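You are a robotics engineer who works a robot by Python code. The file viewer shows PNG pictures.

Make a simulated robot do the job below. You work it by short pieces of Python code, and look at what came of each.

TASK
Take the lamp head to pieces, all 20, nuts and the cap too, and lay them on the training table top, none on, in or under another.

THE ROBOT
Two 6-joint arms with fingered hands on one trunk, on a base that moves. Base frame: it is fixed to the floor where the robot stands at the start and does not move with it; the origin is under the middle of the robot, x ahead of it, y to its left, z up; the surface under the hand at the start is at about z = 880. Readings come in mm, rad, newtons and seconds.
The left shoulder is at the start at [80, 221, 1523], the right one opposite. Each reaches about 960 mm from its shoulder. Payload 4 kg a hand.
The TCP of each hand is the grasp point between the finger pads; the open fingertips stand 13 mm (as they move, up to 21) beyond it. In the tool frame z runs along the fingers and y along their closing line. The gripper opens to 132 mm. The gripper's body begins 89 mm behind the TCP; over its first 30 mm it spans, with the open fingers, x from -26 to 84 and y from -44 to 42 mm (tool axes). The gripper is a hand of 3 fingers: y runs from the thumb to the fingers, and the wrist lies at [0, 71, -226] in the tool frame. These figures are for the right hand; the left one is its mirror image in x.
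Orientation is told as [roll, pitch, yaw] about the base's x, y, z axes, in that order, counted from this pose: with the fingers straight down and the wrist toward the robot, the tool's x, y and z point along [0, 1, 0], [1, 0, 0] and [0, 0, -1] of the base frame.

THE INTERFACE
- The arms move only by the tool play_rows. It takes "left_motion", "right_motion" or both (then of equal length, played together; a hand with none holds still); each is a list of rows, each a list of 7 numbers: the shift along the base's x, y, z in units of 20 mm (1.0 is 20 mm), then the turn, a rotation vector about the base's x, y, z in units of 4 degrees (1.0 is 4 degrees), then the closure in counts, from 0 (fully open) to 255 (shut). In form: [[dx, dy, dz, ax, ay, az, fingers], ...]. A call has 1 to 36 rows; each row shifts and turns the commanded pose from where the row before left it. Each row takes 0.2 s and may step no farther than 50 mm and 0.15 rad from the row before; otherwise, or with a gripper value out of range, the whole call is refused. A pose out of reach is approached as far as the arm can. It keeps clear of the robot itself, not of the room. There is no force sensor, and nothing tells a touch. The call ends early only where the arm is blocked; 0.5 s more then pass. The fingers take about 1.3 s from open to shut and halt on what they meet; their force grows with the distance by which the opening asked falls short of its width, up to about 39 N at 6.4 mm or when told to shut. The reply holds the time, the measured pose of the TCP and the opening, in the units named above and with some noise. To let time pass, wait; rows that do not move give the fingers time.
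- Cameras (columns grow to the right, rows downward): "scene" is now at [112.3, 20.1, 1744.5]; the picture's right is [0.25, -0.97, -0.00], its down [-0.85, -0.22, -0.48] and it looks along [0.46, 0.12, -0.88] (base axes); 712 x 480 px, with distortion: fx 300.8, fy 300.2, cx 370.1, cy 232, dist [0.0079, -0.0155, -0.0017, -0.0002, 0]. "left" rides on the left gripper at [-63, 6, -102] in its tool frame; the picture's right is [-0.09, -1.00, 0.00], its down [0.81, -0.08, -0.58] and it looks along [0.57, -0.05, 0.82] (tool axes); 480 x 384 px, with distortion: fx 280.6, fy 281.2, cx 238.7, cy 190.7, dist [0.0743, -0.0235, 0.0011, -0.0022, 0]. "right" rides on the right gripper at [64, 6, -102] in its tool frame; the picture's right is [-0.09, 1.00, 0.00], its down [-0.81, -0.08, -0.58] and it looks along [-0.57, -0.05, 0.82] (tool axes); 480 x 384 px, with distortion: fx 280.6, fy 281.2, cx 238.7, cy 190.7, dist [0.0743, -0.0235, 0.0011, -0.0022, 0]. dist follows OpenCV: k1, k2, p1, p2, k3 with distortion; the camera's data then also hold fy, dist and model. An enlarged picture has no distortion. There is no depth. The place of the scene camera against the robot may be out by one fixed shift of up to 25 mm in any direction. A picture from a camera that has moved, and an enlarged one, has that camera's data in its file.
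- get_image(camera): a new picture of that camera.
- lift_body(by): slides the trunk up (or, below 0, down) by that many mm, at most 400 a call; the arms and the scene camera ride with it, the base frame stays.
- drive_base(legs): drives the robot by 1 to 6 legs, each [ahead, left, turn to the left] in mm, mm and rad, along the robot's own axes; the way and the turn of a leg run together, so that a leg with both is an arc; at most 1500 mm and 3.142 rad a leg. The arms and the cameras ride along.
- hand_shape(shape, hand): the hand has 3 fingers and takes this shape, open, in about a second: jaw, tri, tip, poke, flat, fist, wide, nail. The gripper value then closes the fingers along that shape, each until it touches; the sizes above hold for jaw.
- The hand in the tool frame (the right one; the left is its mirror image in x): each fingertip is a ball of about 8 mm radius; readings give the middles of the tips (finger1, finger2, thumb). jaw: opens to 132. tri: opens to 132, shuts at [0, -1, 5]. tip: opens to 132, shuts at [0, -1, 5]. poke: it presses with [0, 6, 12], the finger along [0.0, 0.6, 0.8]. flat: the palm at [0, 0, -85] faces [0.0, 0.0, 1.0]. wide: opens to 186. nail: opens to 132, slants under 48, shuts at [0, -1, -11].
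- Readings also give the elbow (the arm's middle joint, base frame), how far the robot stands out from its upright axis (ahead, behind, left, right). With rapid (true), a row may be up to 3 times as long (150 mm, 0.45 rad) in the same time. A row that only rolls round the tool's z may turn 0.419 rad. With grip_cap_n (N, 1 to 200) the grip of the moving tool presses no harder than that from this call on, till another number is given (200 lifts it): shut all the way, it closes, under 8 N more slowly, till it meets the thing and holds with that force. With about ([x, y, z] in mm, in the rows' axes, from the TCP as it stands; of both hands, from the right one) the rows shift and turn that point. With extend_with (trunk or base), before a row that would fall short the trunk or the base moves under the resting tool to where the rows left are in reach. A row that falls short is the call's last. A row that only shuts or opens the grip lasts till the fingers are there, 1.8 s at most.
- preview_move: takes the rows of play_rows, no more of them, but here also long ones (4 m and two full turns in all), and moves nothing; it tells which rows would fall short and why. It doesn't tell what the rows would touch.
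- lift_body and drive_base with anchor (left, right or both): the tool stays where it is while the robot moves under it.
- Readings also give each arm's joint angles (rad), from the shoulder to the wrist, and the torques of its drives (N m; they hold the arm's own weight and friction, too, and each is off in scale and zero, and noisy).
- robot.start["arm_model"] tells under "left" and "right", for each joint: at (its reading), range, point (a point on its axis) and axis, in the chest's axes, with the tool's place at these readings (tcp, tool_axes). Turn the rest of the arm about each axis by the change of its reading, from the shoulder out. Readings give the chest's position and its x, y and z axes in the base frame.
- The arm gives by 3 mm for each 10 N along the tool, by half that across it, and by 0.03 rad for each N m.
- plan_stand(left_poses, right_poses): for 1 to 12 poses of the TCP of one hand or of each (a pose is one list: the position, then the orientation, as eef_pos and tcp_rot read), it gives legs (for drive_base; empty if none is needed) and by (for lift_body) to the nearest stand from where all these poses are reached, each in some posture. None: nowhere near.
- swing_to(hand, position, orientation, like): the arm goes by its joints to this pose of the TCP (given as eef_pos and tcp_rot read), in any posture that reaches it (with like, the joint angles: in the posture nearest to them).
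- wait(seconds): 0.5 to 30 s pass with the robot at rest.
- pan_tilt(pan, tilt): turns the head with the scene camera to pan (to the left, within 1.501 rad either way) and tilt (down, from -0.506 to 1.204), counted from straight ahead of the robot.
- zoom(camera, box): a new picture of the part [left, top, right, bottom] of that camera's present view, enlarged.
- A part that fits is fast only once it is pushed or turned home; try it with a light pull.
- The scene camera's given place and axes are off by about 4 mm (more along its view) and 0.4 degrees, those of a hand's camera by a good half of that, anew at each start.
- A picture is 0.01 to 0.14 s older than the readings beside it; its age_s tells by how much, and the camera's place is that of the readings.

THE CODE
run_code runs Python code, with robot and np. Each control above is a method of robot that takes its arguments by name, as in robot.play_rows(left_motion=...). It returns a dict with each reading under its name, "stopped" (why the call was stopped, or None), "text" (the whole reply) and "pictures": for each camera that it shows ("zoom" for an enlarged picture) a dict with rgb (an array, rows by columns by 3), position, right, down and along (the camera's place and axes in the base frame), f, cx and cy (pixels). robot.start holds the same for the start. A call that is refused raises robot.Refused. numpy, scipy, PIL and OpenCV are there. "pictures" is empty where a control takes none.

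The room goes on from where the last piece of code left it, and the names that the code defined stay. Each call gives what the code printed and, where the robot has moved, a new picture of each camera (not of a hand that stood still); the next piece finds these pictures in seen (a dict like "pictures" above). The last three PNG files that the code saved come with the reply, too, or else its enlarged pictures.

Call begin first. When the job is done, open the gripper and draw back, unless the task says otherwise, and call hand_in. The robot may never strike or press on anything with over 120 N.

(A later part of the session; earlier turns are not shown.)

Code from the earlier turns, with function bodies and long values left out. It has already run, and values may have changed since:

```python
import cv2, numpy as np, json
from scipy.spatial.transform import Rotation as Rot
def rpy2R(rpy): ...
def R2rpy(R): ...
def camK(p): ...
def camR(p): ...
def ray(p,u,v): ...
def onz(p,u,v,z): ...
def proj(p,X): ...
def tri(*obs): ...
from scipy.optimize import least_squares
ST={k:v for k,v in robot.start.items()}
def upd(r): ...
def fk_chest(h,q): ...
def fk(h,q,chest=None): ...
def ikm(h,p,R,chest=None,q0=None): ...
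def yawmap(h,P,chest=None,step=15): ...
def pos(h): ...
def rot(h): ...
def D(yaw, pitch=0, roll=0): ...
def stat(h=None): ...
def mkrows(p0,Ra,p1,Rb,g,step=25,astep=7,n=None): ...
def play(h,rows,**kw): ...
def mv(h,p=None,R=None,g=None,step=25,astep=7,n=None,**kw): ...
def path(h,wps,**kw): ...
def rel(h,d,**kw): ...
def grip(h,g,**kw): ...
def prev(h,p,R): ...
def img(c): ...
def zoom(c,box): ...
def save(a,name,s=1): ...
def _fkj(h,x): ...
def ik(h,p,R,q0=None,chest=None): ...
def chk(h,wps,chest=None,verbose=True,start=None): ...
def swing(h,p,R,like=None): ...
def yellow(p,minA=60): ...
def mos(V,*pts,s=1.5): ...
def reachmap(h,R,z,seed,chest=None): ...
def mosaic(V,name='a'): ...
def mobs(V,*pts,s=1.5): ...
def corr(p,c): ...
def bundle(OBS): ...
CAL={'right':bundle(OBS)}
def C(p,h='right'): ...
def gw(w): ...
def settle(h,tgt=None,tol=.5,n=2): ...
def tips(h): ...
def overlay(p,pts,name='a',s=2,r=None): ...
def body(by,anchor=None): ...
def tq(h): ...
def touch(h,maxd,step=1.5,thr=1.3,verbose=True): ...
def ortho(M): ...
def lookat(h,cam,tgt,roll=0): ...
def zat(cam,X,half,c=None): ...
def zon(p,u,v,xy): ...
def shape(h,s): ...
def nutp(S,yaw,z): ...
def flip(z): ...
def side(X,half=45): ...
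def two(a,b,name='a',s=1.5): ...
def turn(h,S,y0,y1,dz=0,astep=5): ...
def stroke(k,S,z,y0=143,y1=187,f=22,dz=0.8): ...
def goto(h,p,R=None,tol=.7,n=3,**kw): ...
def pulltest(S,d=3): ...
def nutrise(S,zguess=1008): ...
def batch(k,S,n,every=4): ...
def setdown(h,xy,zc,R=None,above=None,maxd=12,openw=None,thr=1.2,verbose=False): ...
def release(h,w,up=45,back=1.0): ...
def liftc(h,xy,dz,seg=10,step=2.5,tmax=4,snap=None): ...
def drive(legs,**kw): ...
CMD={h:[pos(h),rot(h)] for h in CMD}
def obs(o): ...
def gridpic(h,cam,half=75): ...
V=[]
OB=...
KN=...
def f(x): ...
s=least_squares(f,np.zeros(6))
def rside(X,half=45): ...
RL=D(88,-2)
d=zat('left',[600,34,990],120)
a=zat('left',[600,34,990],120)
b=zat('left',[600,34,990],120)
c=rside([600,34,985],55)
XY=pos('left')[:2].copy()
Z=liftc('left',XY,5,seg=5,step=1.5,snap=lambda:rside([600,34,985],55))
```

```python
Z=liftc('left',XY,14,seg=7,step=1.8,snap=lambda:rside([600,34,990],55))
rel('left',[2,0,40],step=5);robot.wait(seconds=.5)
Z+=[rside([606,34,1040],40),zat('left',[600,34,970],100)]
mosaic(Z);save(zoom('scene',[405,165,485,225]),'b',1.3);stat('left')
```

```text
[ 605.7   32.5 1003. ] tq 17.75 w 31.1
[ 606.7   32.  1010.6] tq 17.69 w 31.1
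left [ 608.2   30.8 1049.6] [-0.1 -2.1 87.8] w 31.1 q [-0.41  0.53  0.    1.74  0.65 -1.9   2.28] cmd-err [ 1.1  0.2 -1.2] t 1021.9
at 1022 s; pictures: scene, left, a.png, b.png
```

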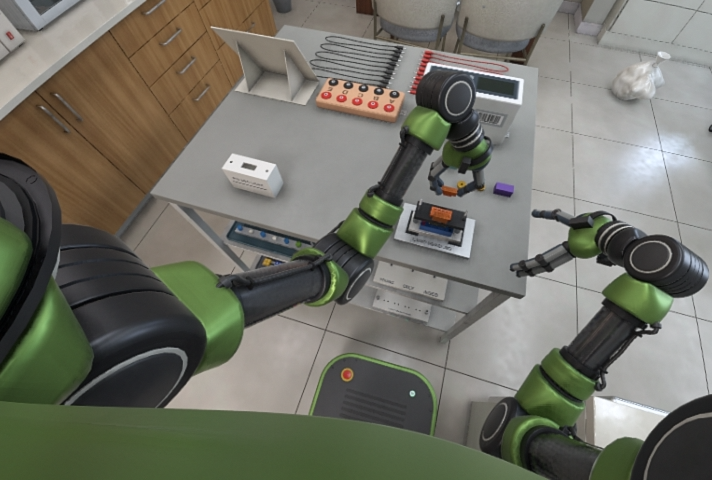

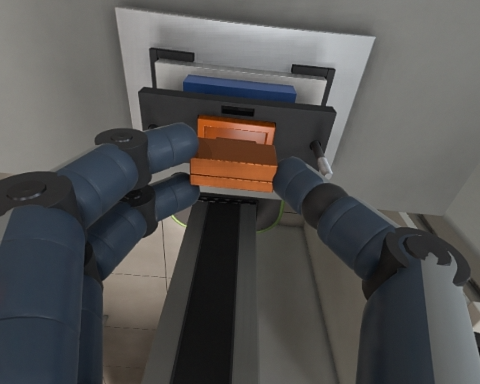

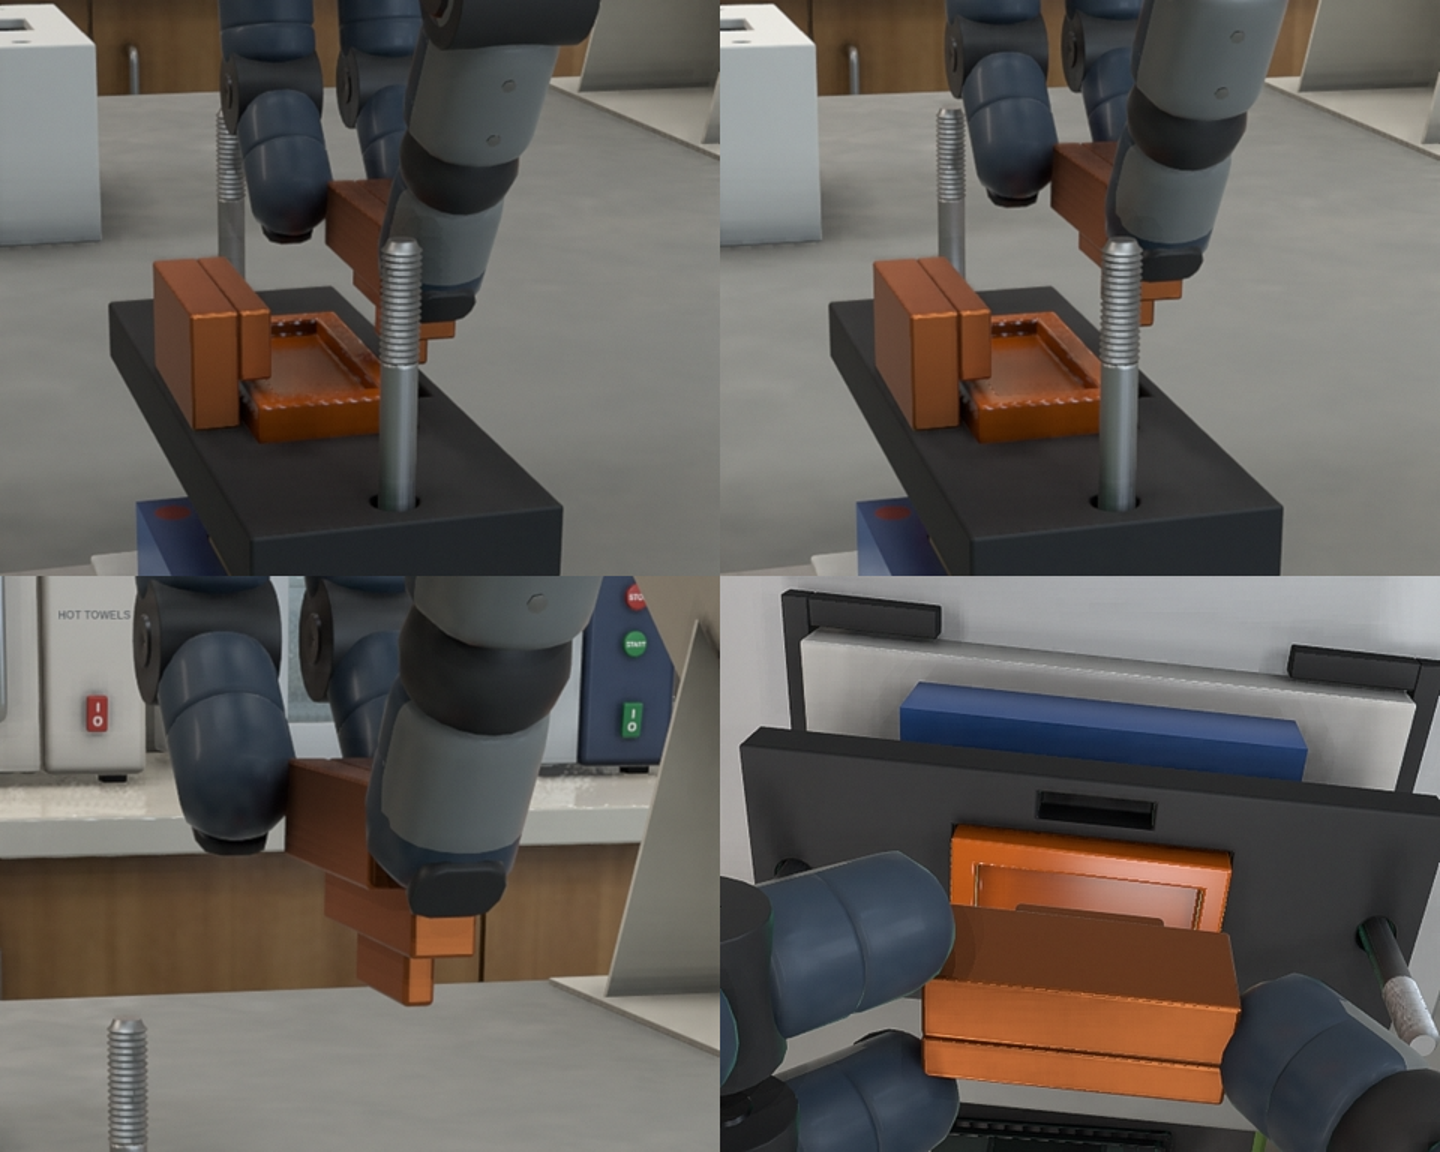

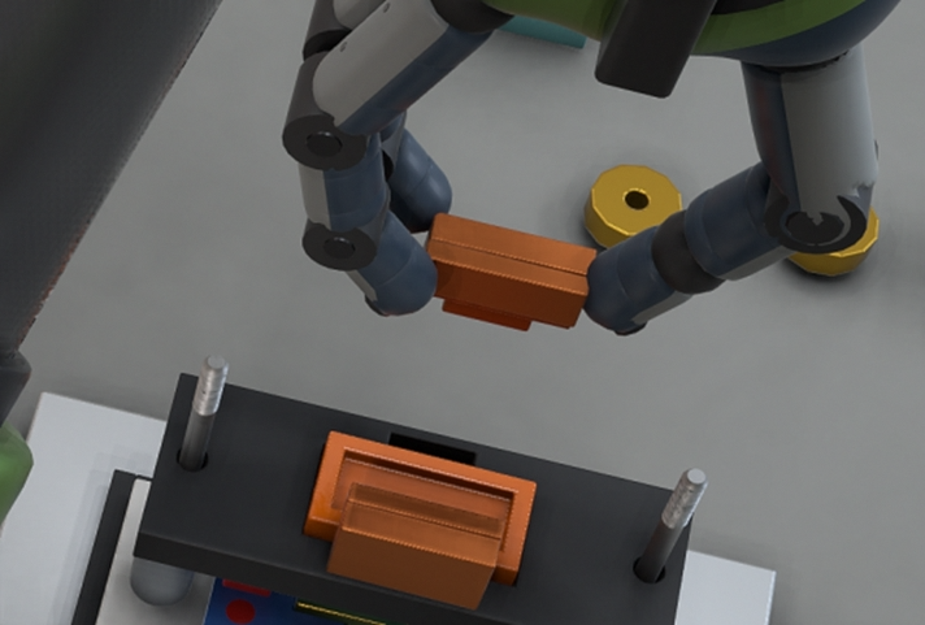

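```python
def RY(d): return Rot.from_euler('y',d,degrees=True).as_matrix()
def RX(d): return Rot.from_euler('x',d,degrees=True).as_matrix()
def RZ(d): return Rot.from_euler('z',d,degrees=True).as_matrix()
grip('left',255,grip_cap_n=6)
hit=setdown('left',[790,380],902.5,RY(-25)@RL,above=1050)
a=img('left');save(zoom('scene',[300,130,400,200]),'b');print(hit,ST['left_width'])
```

```text
setdown True 19.9 [(906.0, 904.7, 18.97), (904.5, 904.2, 18.41), (903.0, 904.5, 18.07), (901.5, 903.4, 16.62)]
True 30.8
at 1035 s; pictures: scene, left, b.png
```

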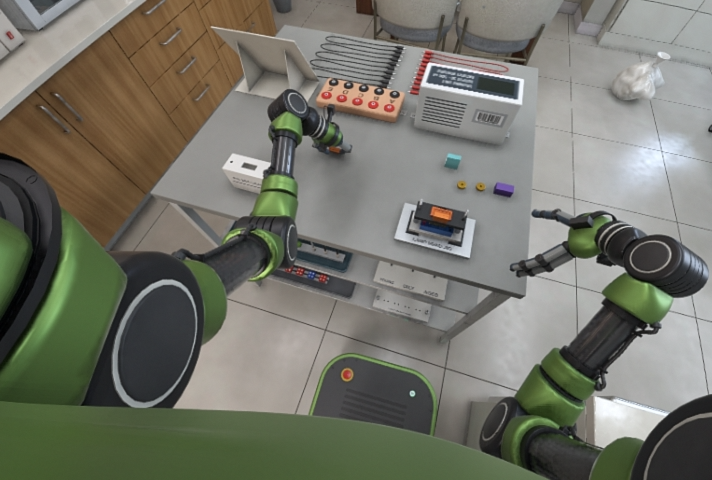

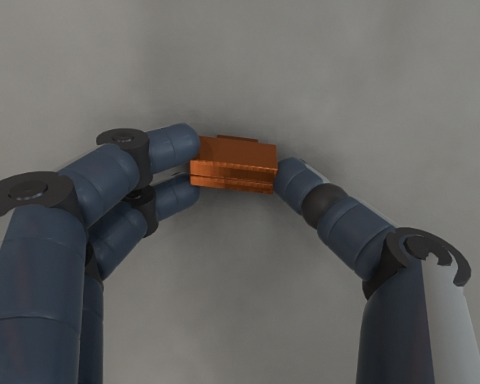

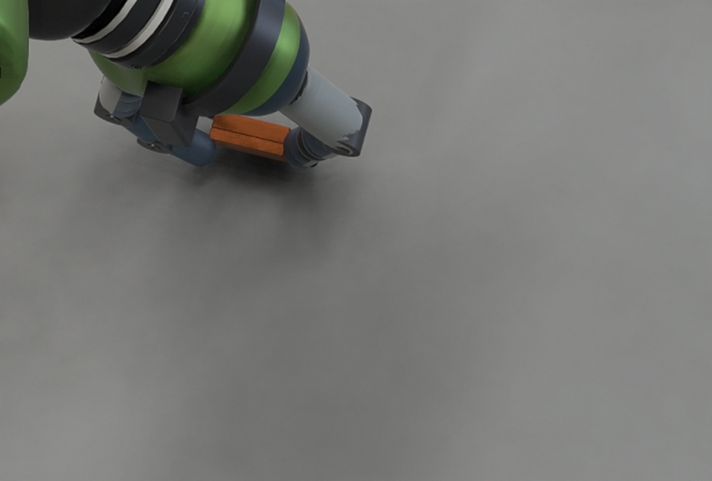

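```python
rel('left',[0,0,1.5])
for w in (33,37,44,52): grip('left',gw(w))
upd(robot.wait(seconds=.6));a=img('left')
rel('left',[0,0,45],step=10);b=img('left')
CN=np.array([573.8,35.1])
w=[dict(p=[740,300,1040]),dict(p=[573.8,34.2,1045],R=RL,g=gw(40),astep=4)]
assert chk('left',w,verbose=False);path('left',w);grip('left',gw(40))
print(goto('left',[573.8,34.2,998],step=6));c=rside([580,34,990],55);d=zat('left',[574,34,990],120)
mosaic([a,b,c,d])
```

```text
[-0.4 -0.7  0.5]
at 1051 s; pictures: scene, left, a.png
```

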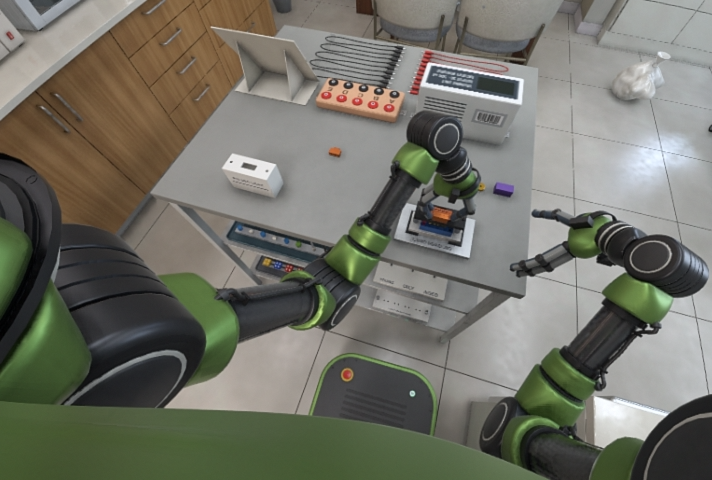

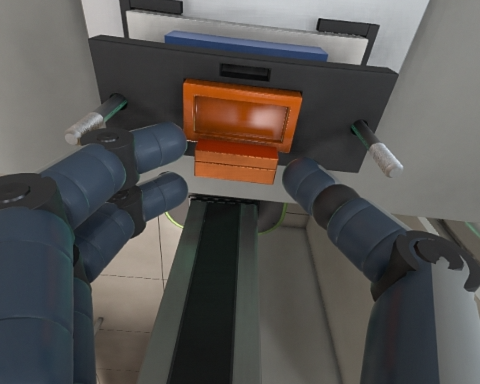

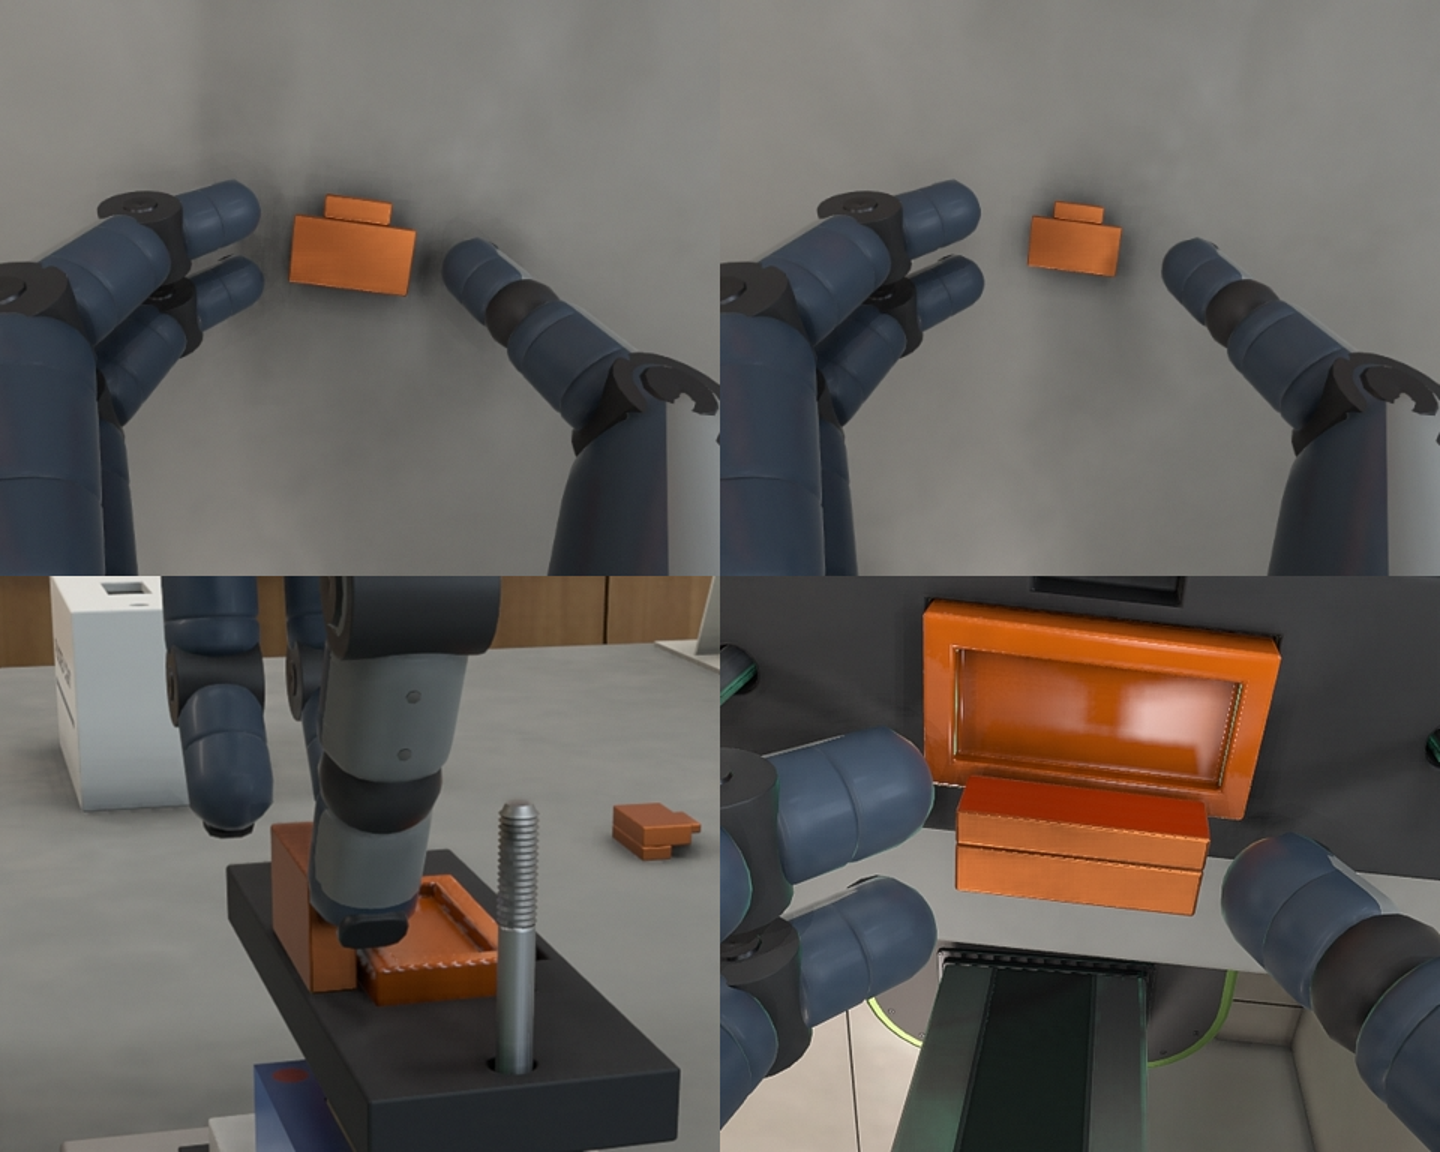

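```python
print(goto('left',[573.8,34.2,990.5],step=2.5))
grip('left',255,grip_cap_n=5);upd(robot.wait(seconds=1));stat('left');print(ST['left_fingertips'],tq('left'))
b=zat('left',[574,34,985],120)
XY=pos('left')[:2].copy()
Z=liftc('left',XY,18,seg=6,step=1.5,snap=lambda:rside([580,34,985],55))
mosaic([b]+Z)
```

```text
[-0.3 -0.3  0.8]
left [574.1  34.4 989.7] [ 0.1 -2.1 88.2] w 29.6 q [-0.44  0.38  0.    1.79  0.62 -1.81  2.24] cmd-err [-0.3  2.  -0.9] t 1058.3
[[-12.2, 23.0, 5.8], [12.1, 22.9, 5.1], [0.1, -24.5, 3.8]] [ 0.46 15.85 -0.17  6.26  0.26  0.25 -0.02]
[574.9  35.4 995.3] tq 16.23 w 29.8
[ 573.3   33.6 1001. ] tq 16.58 w 29.8
[ 574.9   34.9 1007.9] tq 16.24 w 30.2
at 1064 s; pictures: scene, left, a.png
```

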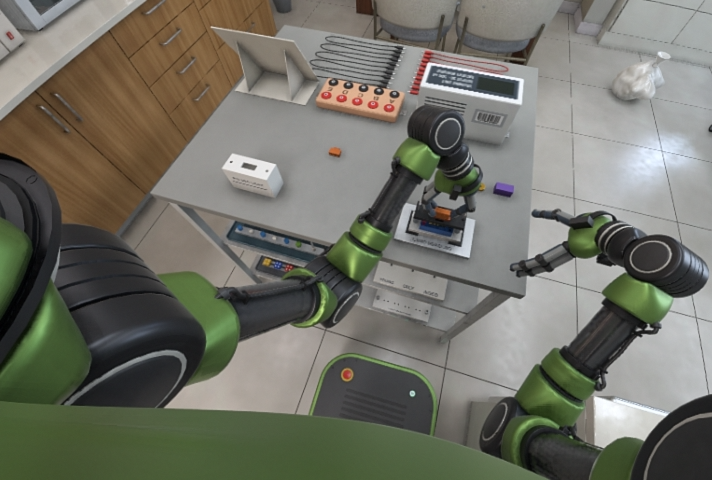

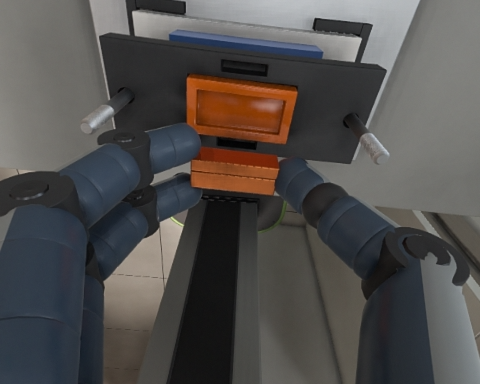

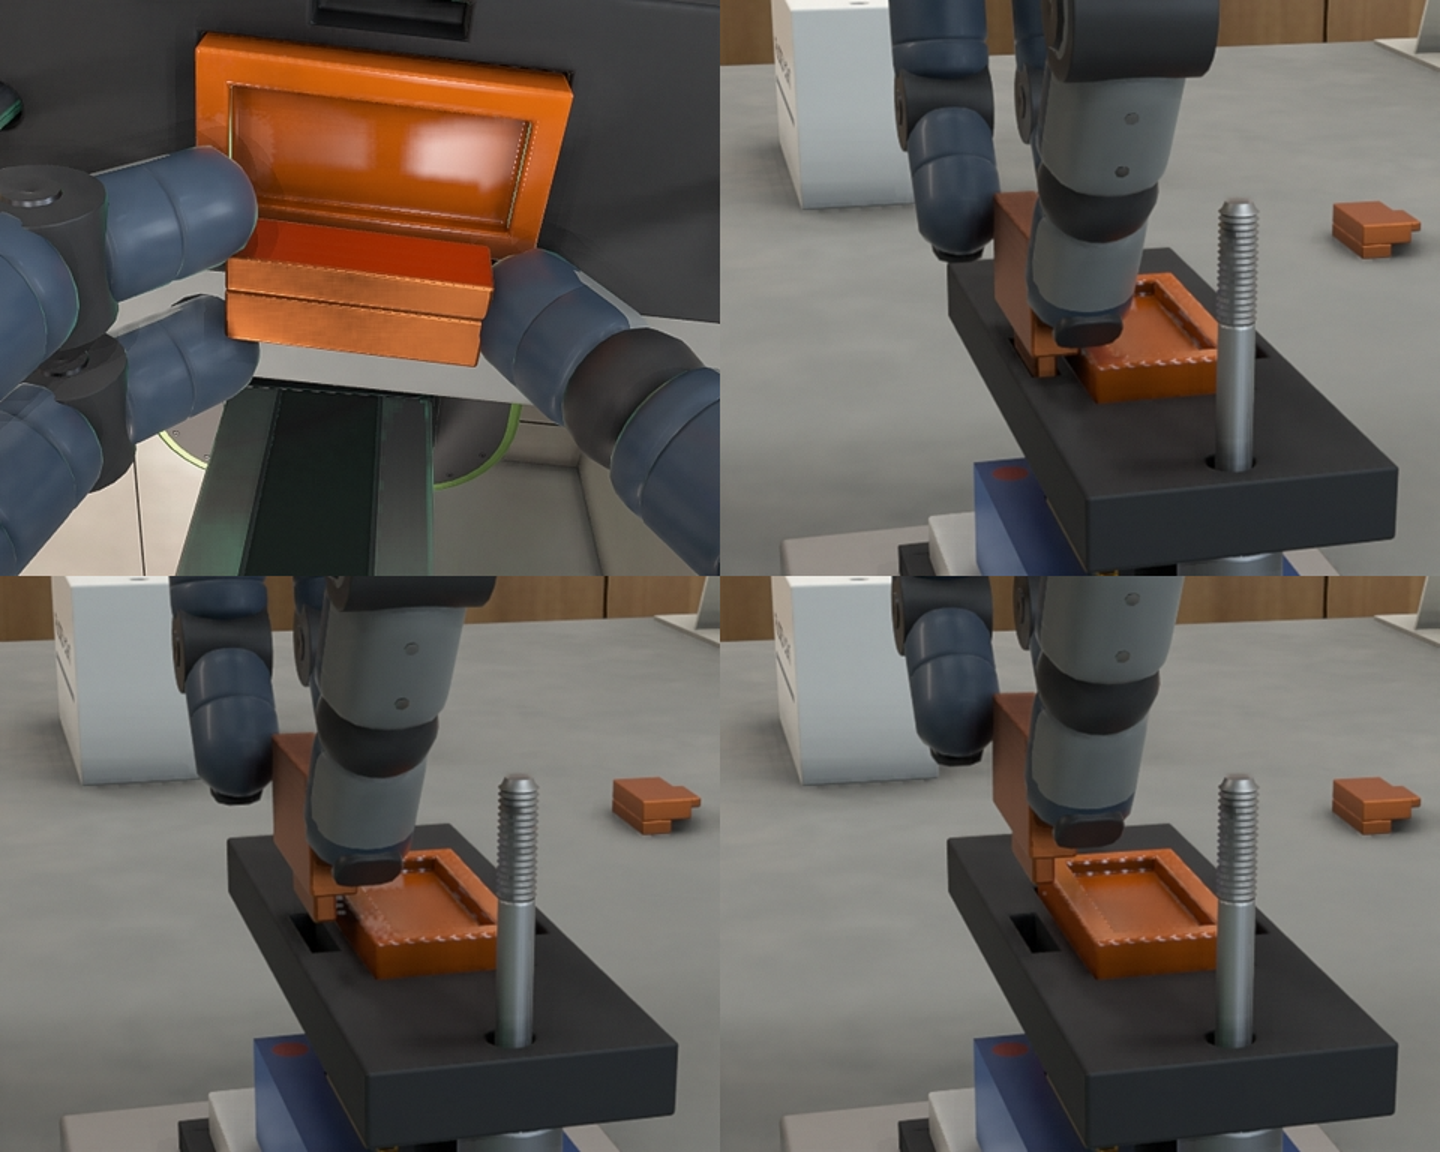

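```python
rel('left',[-1,0,40],step=6);grip('left',255,grip_cap_n=6)
hit=setdown('left',[790,470],904,RY(-28)@RL,above=1050)
if hit:
    rel('left',[0,0,1.5])
    for w in (32,36,44,52): grip('left',gw(w))
    upd(robot.wait(seconds=.6));a=img('left')
    rel('left',[0,0,60],step=10);two(a,img('left'))
```

```text
setdown True 20.77 [(907.5, 906.6, 20.7), (906.0, 906.1, 20.83), (904.5, 904.6, 18.76)]
at 1084 s; pictures: scene, left, a.png
```

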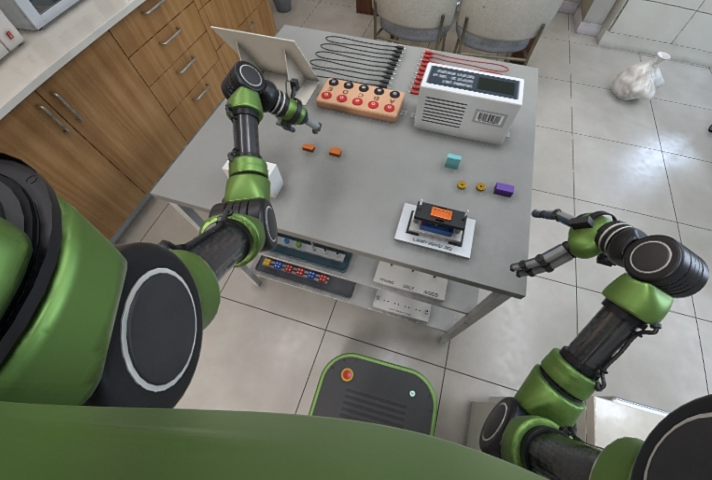

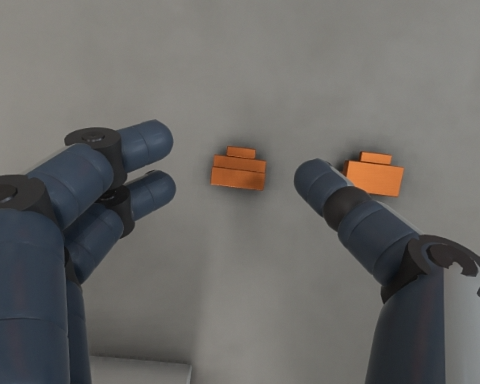

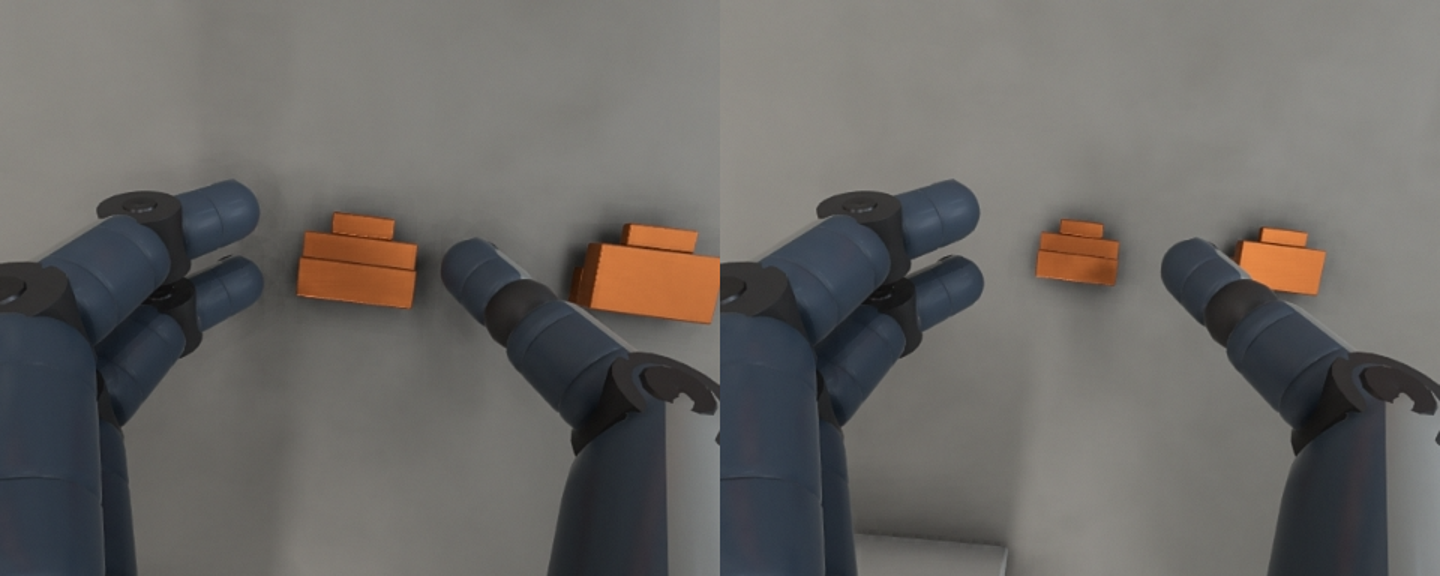

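```python
OBSNEAR=lookat('left',np.array([790,340,1050.]),[590,34,965])
w=[dict(p=[760,400,1040],R=RY(-15)@D(110),g=0),dict(p=OBSNEAR[0],R=OBSNEAR[1])]
assert chk('left',w);path('left',w)
w=[dict(p=[570,-80,1070],R=D(160)),dict(p=[590,10,1040],R=D(178),g=gw(60))]
assert chk('right',w);path('right',w);robot.wait(seconds=.5)
V=[zat('right',[590,34,975],65)]
mv('right',[590,50,1035]);robot.wait(seconds=.5);V.append(zat('right',[590,34,975],75))
mv('right',[570,30,1035]);robot.wait(seconds=.5);V.append(zat('right',[590,34,975],75))
sv=zat('left',[590,34,975],40);V.append(flip(sv));mosaic(V)
```

```text
chk [ 760.  400. 1040.] [ 0.3   0.62  0.    1.48  0.78 -1.73  1.82] 0.0
chk [ 727.38  243.41 1015.98] [ 0.18  0.74  0.    1.05  1.   -1.6   2.71] 0.0
chk [ 570.  -80. 1070.] [-0.23  0.28  0.    2.22 -0.38 -1.87 -2.79] 0.0
chk [ 590.   10. 1040.] [-0.38  0.3   0.    2.08 -0.27 -1.72 -2.85] 0.0
at 1094 s; pictures: scene, right, left, a.png
```

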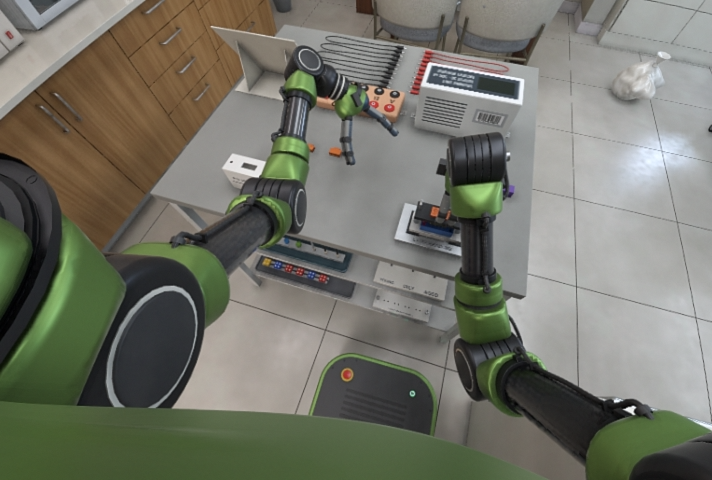

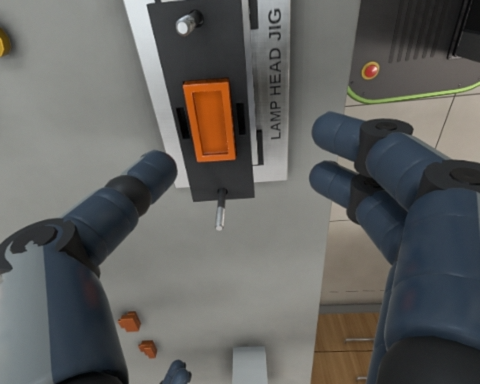

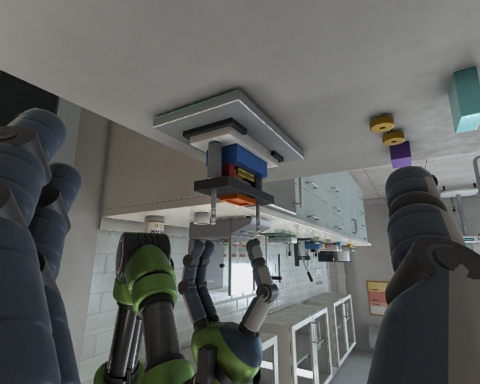

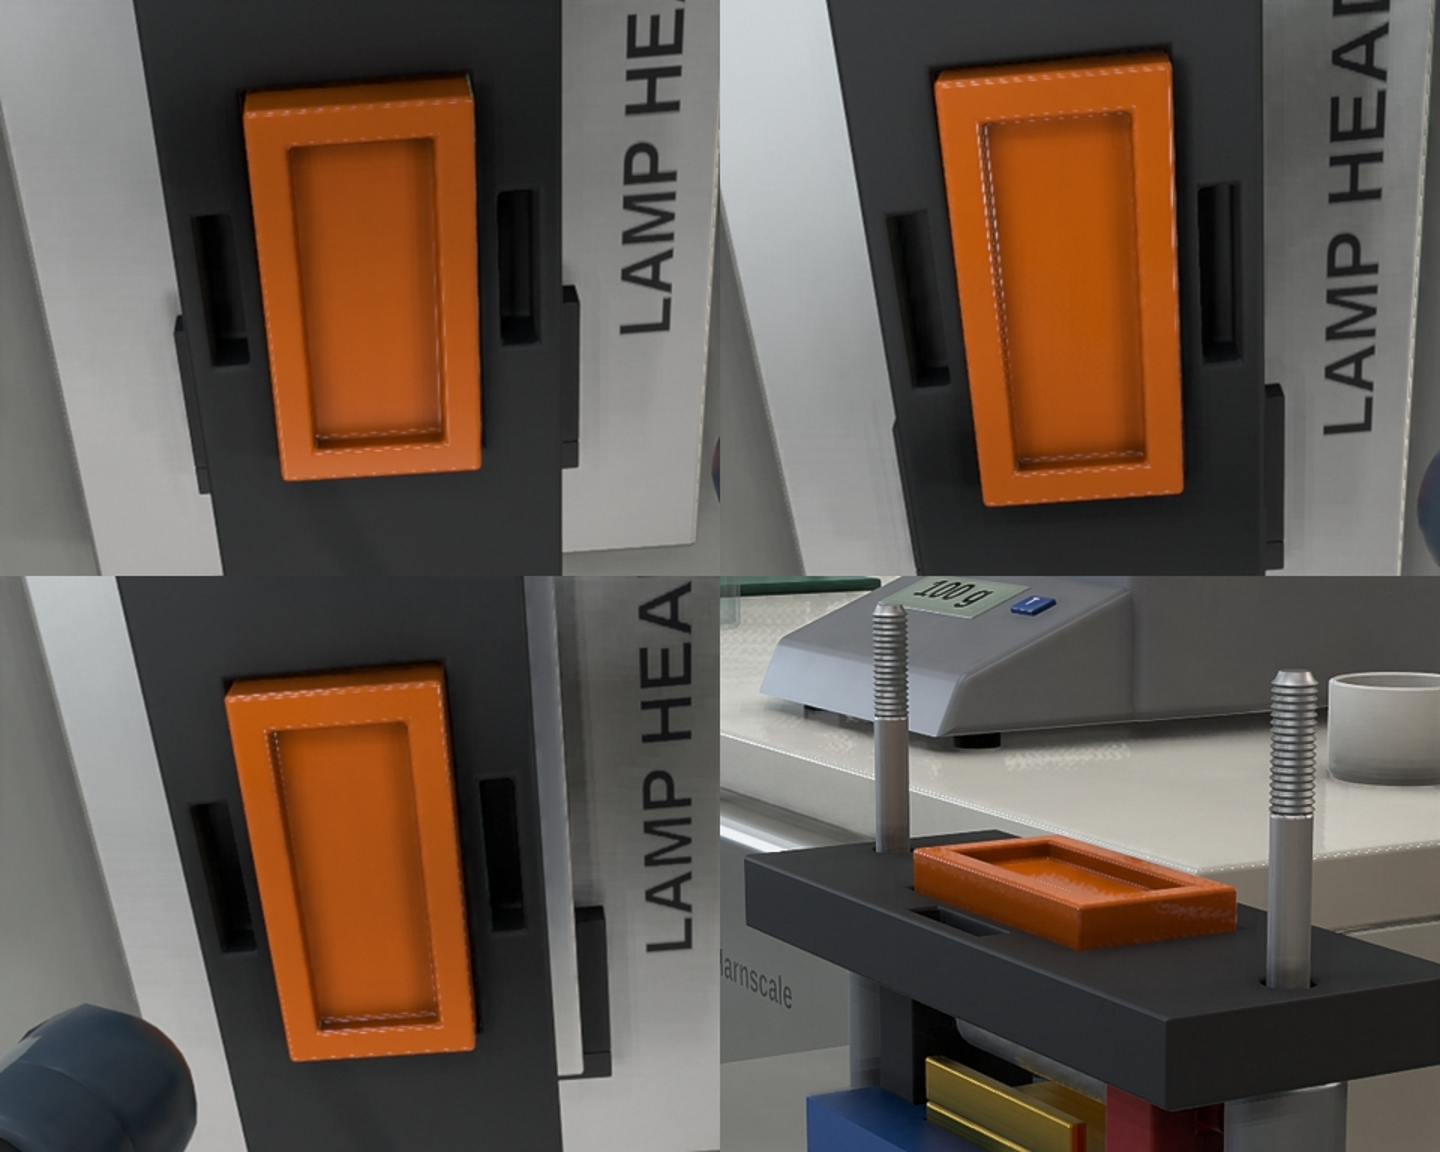

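```python
VC=[C(v) for v in V[:3]]
c4=[mos(VC,(244,114),(935,86),(225,701)),mos(VC,(474,95),(1171,62),(441,681)),mos(VC,(481,469),(1183,492),(475,1049)),mos(VC,(283,482),(985,506),(291,1061))]
for c in c4: print(c)
OC=np.mean([c[0] for c in c4],0);print(OC)
svc=C(sv,'left')
def fl(u,v): return 479-((u-720+.5)/1.5-.5),383-((v-576+.5)/1.5-.5)
print(zon(svc,*fl(1080,907),c4[3][0][:2]),zon(svc,*fl(1080,949),c4[3][0][:2]),zon(svc,*fl(1167,1020),[615.9,97.4]),zon(svc,*fl(1167,1110),[615.9,97.4]))
RO=D(178,-2)
mv('right',[OC[0],OC[1],1030],RO,g=gw(34));grip('right',gw(34))
print(goto('right',[OC[0],OC[1],988],step=6));stat('right');print(tips('right'))
two(side([590,34,978],40),zat('right',[590,34,975],90))
```

```text
(array([602.07,  10.61, 975.85]), [1.5, 1.2, 0.8])
(array([576.03,  11.55, 975.76]), [1.6, 1.3, 0.8])
(array([578.56,  60.86, 977.28]), [1.4, 1.3, 0.6])
(array([604.27,  59.19, 978.2 ]), [1.3, 1.2, 0.5])
[590.23  35.55 976.77]
(array([605.1 ,  58.64, 974.01]), 1.0) (array([605.07,  58.66, 968.09]), 1.0) (array([617.19,  96.48, 967.95]), 1.6) (array([617.06,  96.57, 956.41]), 1.4)
[ 0.53  0.45 -1.1 ]
right [589.7  35.1 989.1] [ -0.2  -1.8 178.1] w 33.8 q [-0.43  0.24  0.    1.99 -0.28 -1.61 -2.78] cmd-err [ 0.2  0.8 -0.1] t 1101.1
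[[564.85  23.94 984.54]
 [565.15  47.75 984.53]
 [615.65  34.84 983.77]]
at 1101 s; pictures: scene, right, a.png
```

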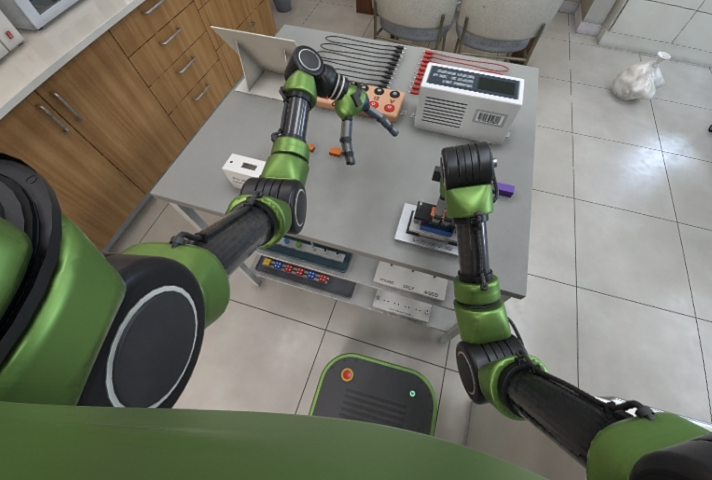

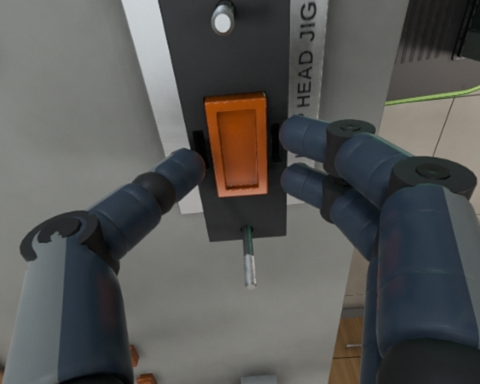

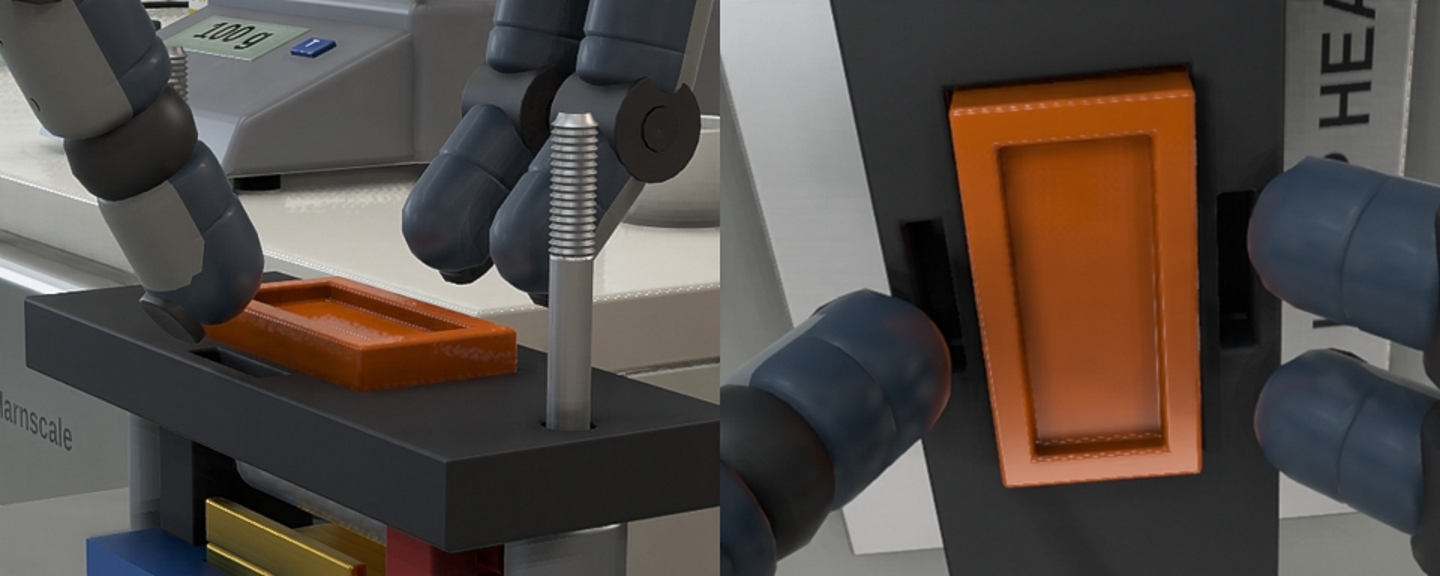

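```python
print(goto('right',[OC[0],OC[1],983.8],step=2,tol=.6));a=side([590,34,978],40);print(tq('right'))
grip('right',255,grip_cap_n=8);upd(robot.wait(seconds=1));stat('right');print(ST['right_fingertips'],tq('right'))
b=side([590,34,978],40)
XY=pos('right')[:2].copy()
Z=liftc('right',XY,10,seg=5,step=1.5,snap=lambda:side([590,34,978],40))
mosaic([a,b]+Z)
```

```text
[ 0.03 -0.05 -1.1 ]
[ 0.27 16.6  -2.46  5.99  0.09  0.62 -0.04]
right [589.   35.3 986.8] [ -0.2  -1.7 178.1] w 17.5 q [-0.43  0.24  0.    1.98 -0.28 -1.6  -2.77] cmd-err [0.  0.7 2.2] t 1107.9
[[12.0, 13.7, 4.4], [-12.7, 14.2, 3.5], [0.0, -14.1, 2.3]] [ 0.03 14.4  -2.66  4.53  0.14  0.44 -0.04]
[589.5  35.4 988.6] tq 17.0 w 17.2
[588.8  36.2 993.9] tq 16.7 w 17.1
at 1111 s; pictures: scene, right, a.png
```

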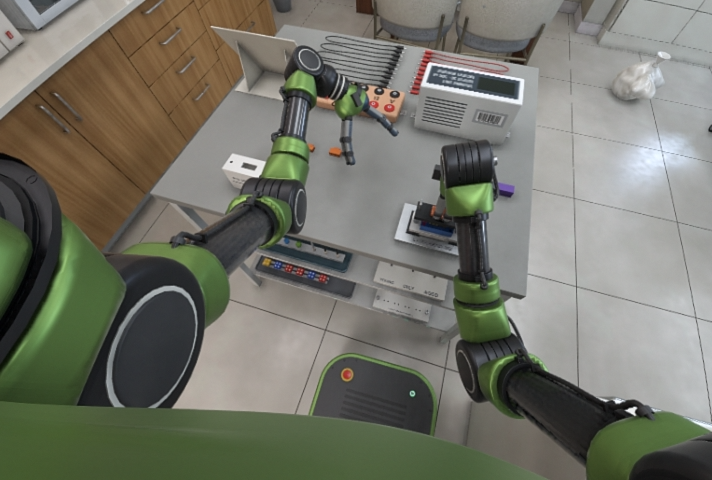

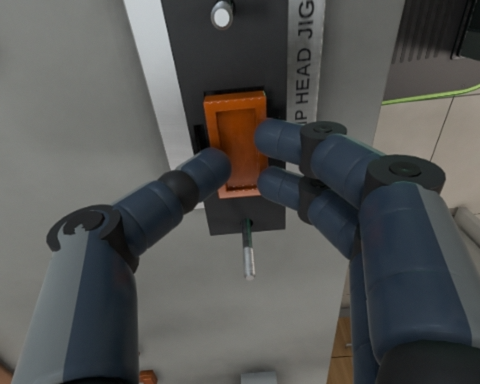

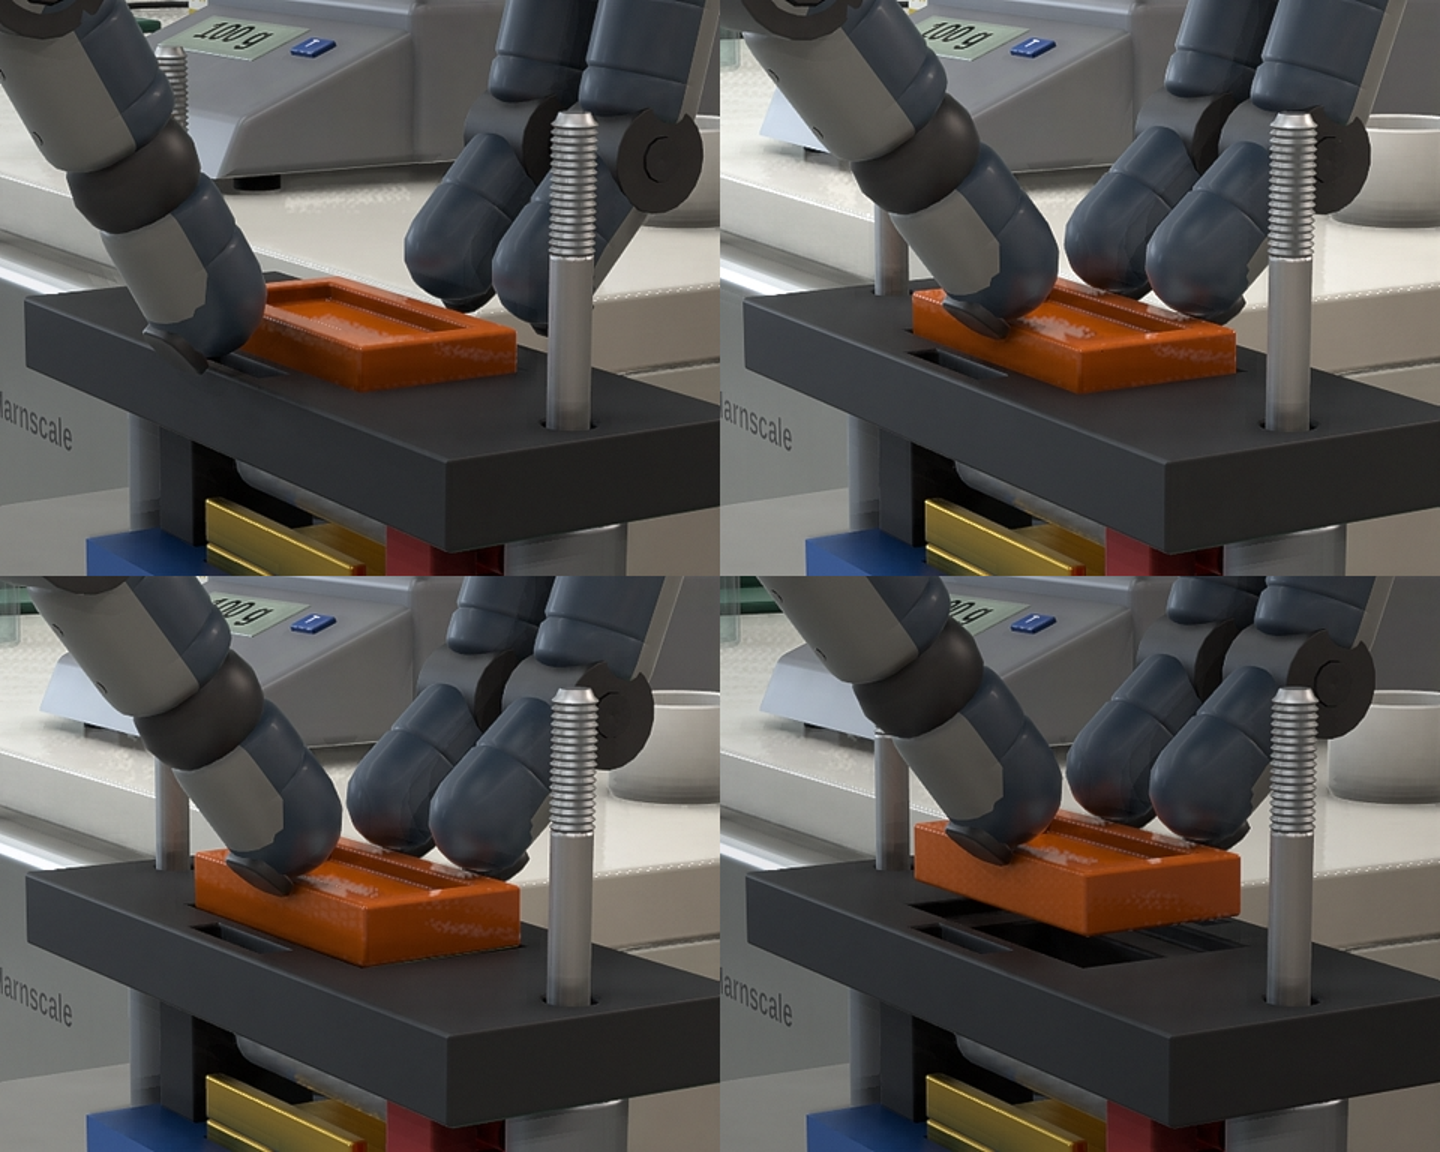

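```python
mv('right',None,D(163,-2),astep=2.5);robot.wait(seconds=.5);a=side([590,34,978],40);stat('right')
T=tq('right')[1]
for i in range(6):
    rel('right',[0,0,-1.3]);upd(robot.wait(seconds=.5));print(CMD['right'][0][2],pos('right'),tq('right')[1],ST['right_width'])
    if tq('right')[1]<T-1.0 or pos('right')[2]<988.6: break
two(a,side([590,34,978],40))
```

```text
right [588.9  35.7 994. ] [ -0.3  -2.1 163.3] w 17.1 q [-0.46  0.27  0.    1.96 -0.44 -1.7  -2.56] cmd-err [ 0.2  1.1 -0.6] t 1112.7
993.34 [589.1  36.5 991.7] 16.82 17.1
992.0400000000001 [590.   35.5 991.5] 17.32 17.1
990.7400000000001 [587.8  35.5 990. ] 17.65 17.1
989.4400000000002 [590.2  36.1 988.7] 16.65 17.1
at 1117 s; pictures: scene, right, a.png
```

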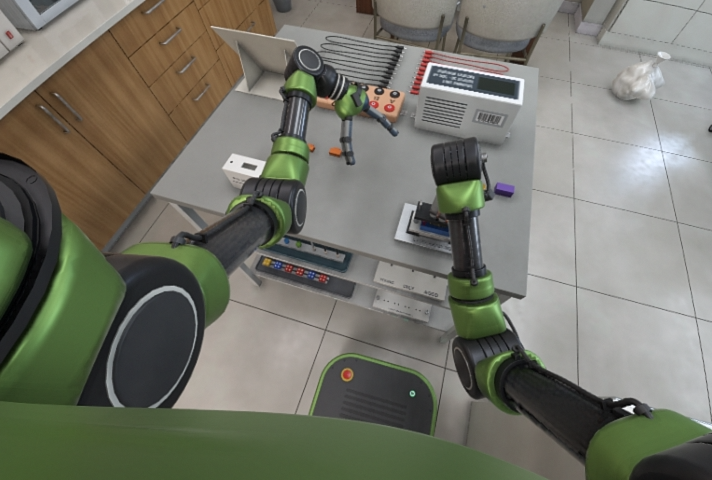

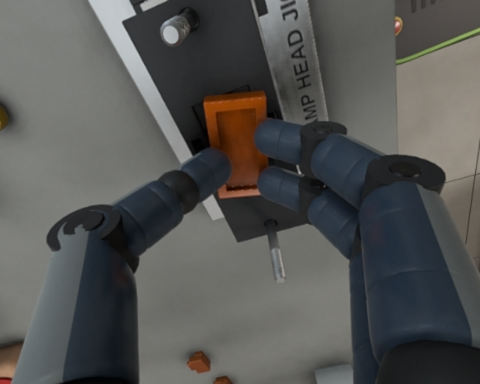

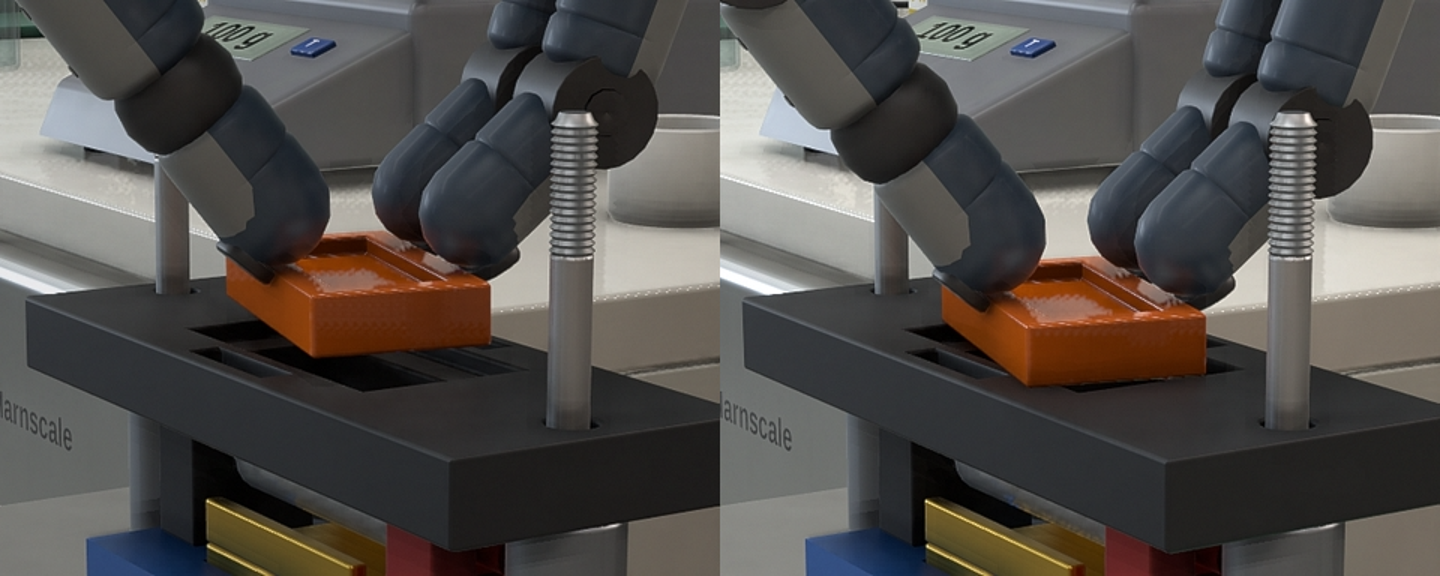

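```python
grip('right',gw(34));upd(robot.wait(seconds=.6));c=zat('right',[590,34,975],90)
print(goto('right',[589.8,35.6,984.6],step=2,tol=.6));a=side([590,34,978],40);print(tq('right'))
grip('right',255,grip_cap_n=6);upd(robot.wait(seconds=1));stat('right');print(ST['right_fingertips'],tq('right'))
b=side([590,34,978],40)
XY=pos('right')[:2].copy()
Z=liftc('right',XY,6,seg=6,step=1.5,snap=lambda:side([590,34,978],40))
mosaic([c,a,b]+Z)
```

```text
[-0.3  0.5  0.2]
[ 0.18 17.3  -2.56  6.17 -0.05  0.57 -0.04]
right [590.1  35.2 984.8] [ -0.2  -2.2 163.2] w 21.4 q [-0.46  0.26  0.    1.95 -0.43 -1.68 -2.55] cmd-err [ 0.4  0.6 -1.4] t 1125.0
[[11.8, 19.0, 5.1], [-12.6, 18.4, 5.2], [-0.2, -18.6, 3.9]] [-0.03 16.17 -2.55  5.46  0.04  0.47 -0.06]
[590.6  34.9 991.9] tq 15.34 w 0.2
at 1127 s; pictures: scene, right, a.png
```

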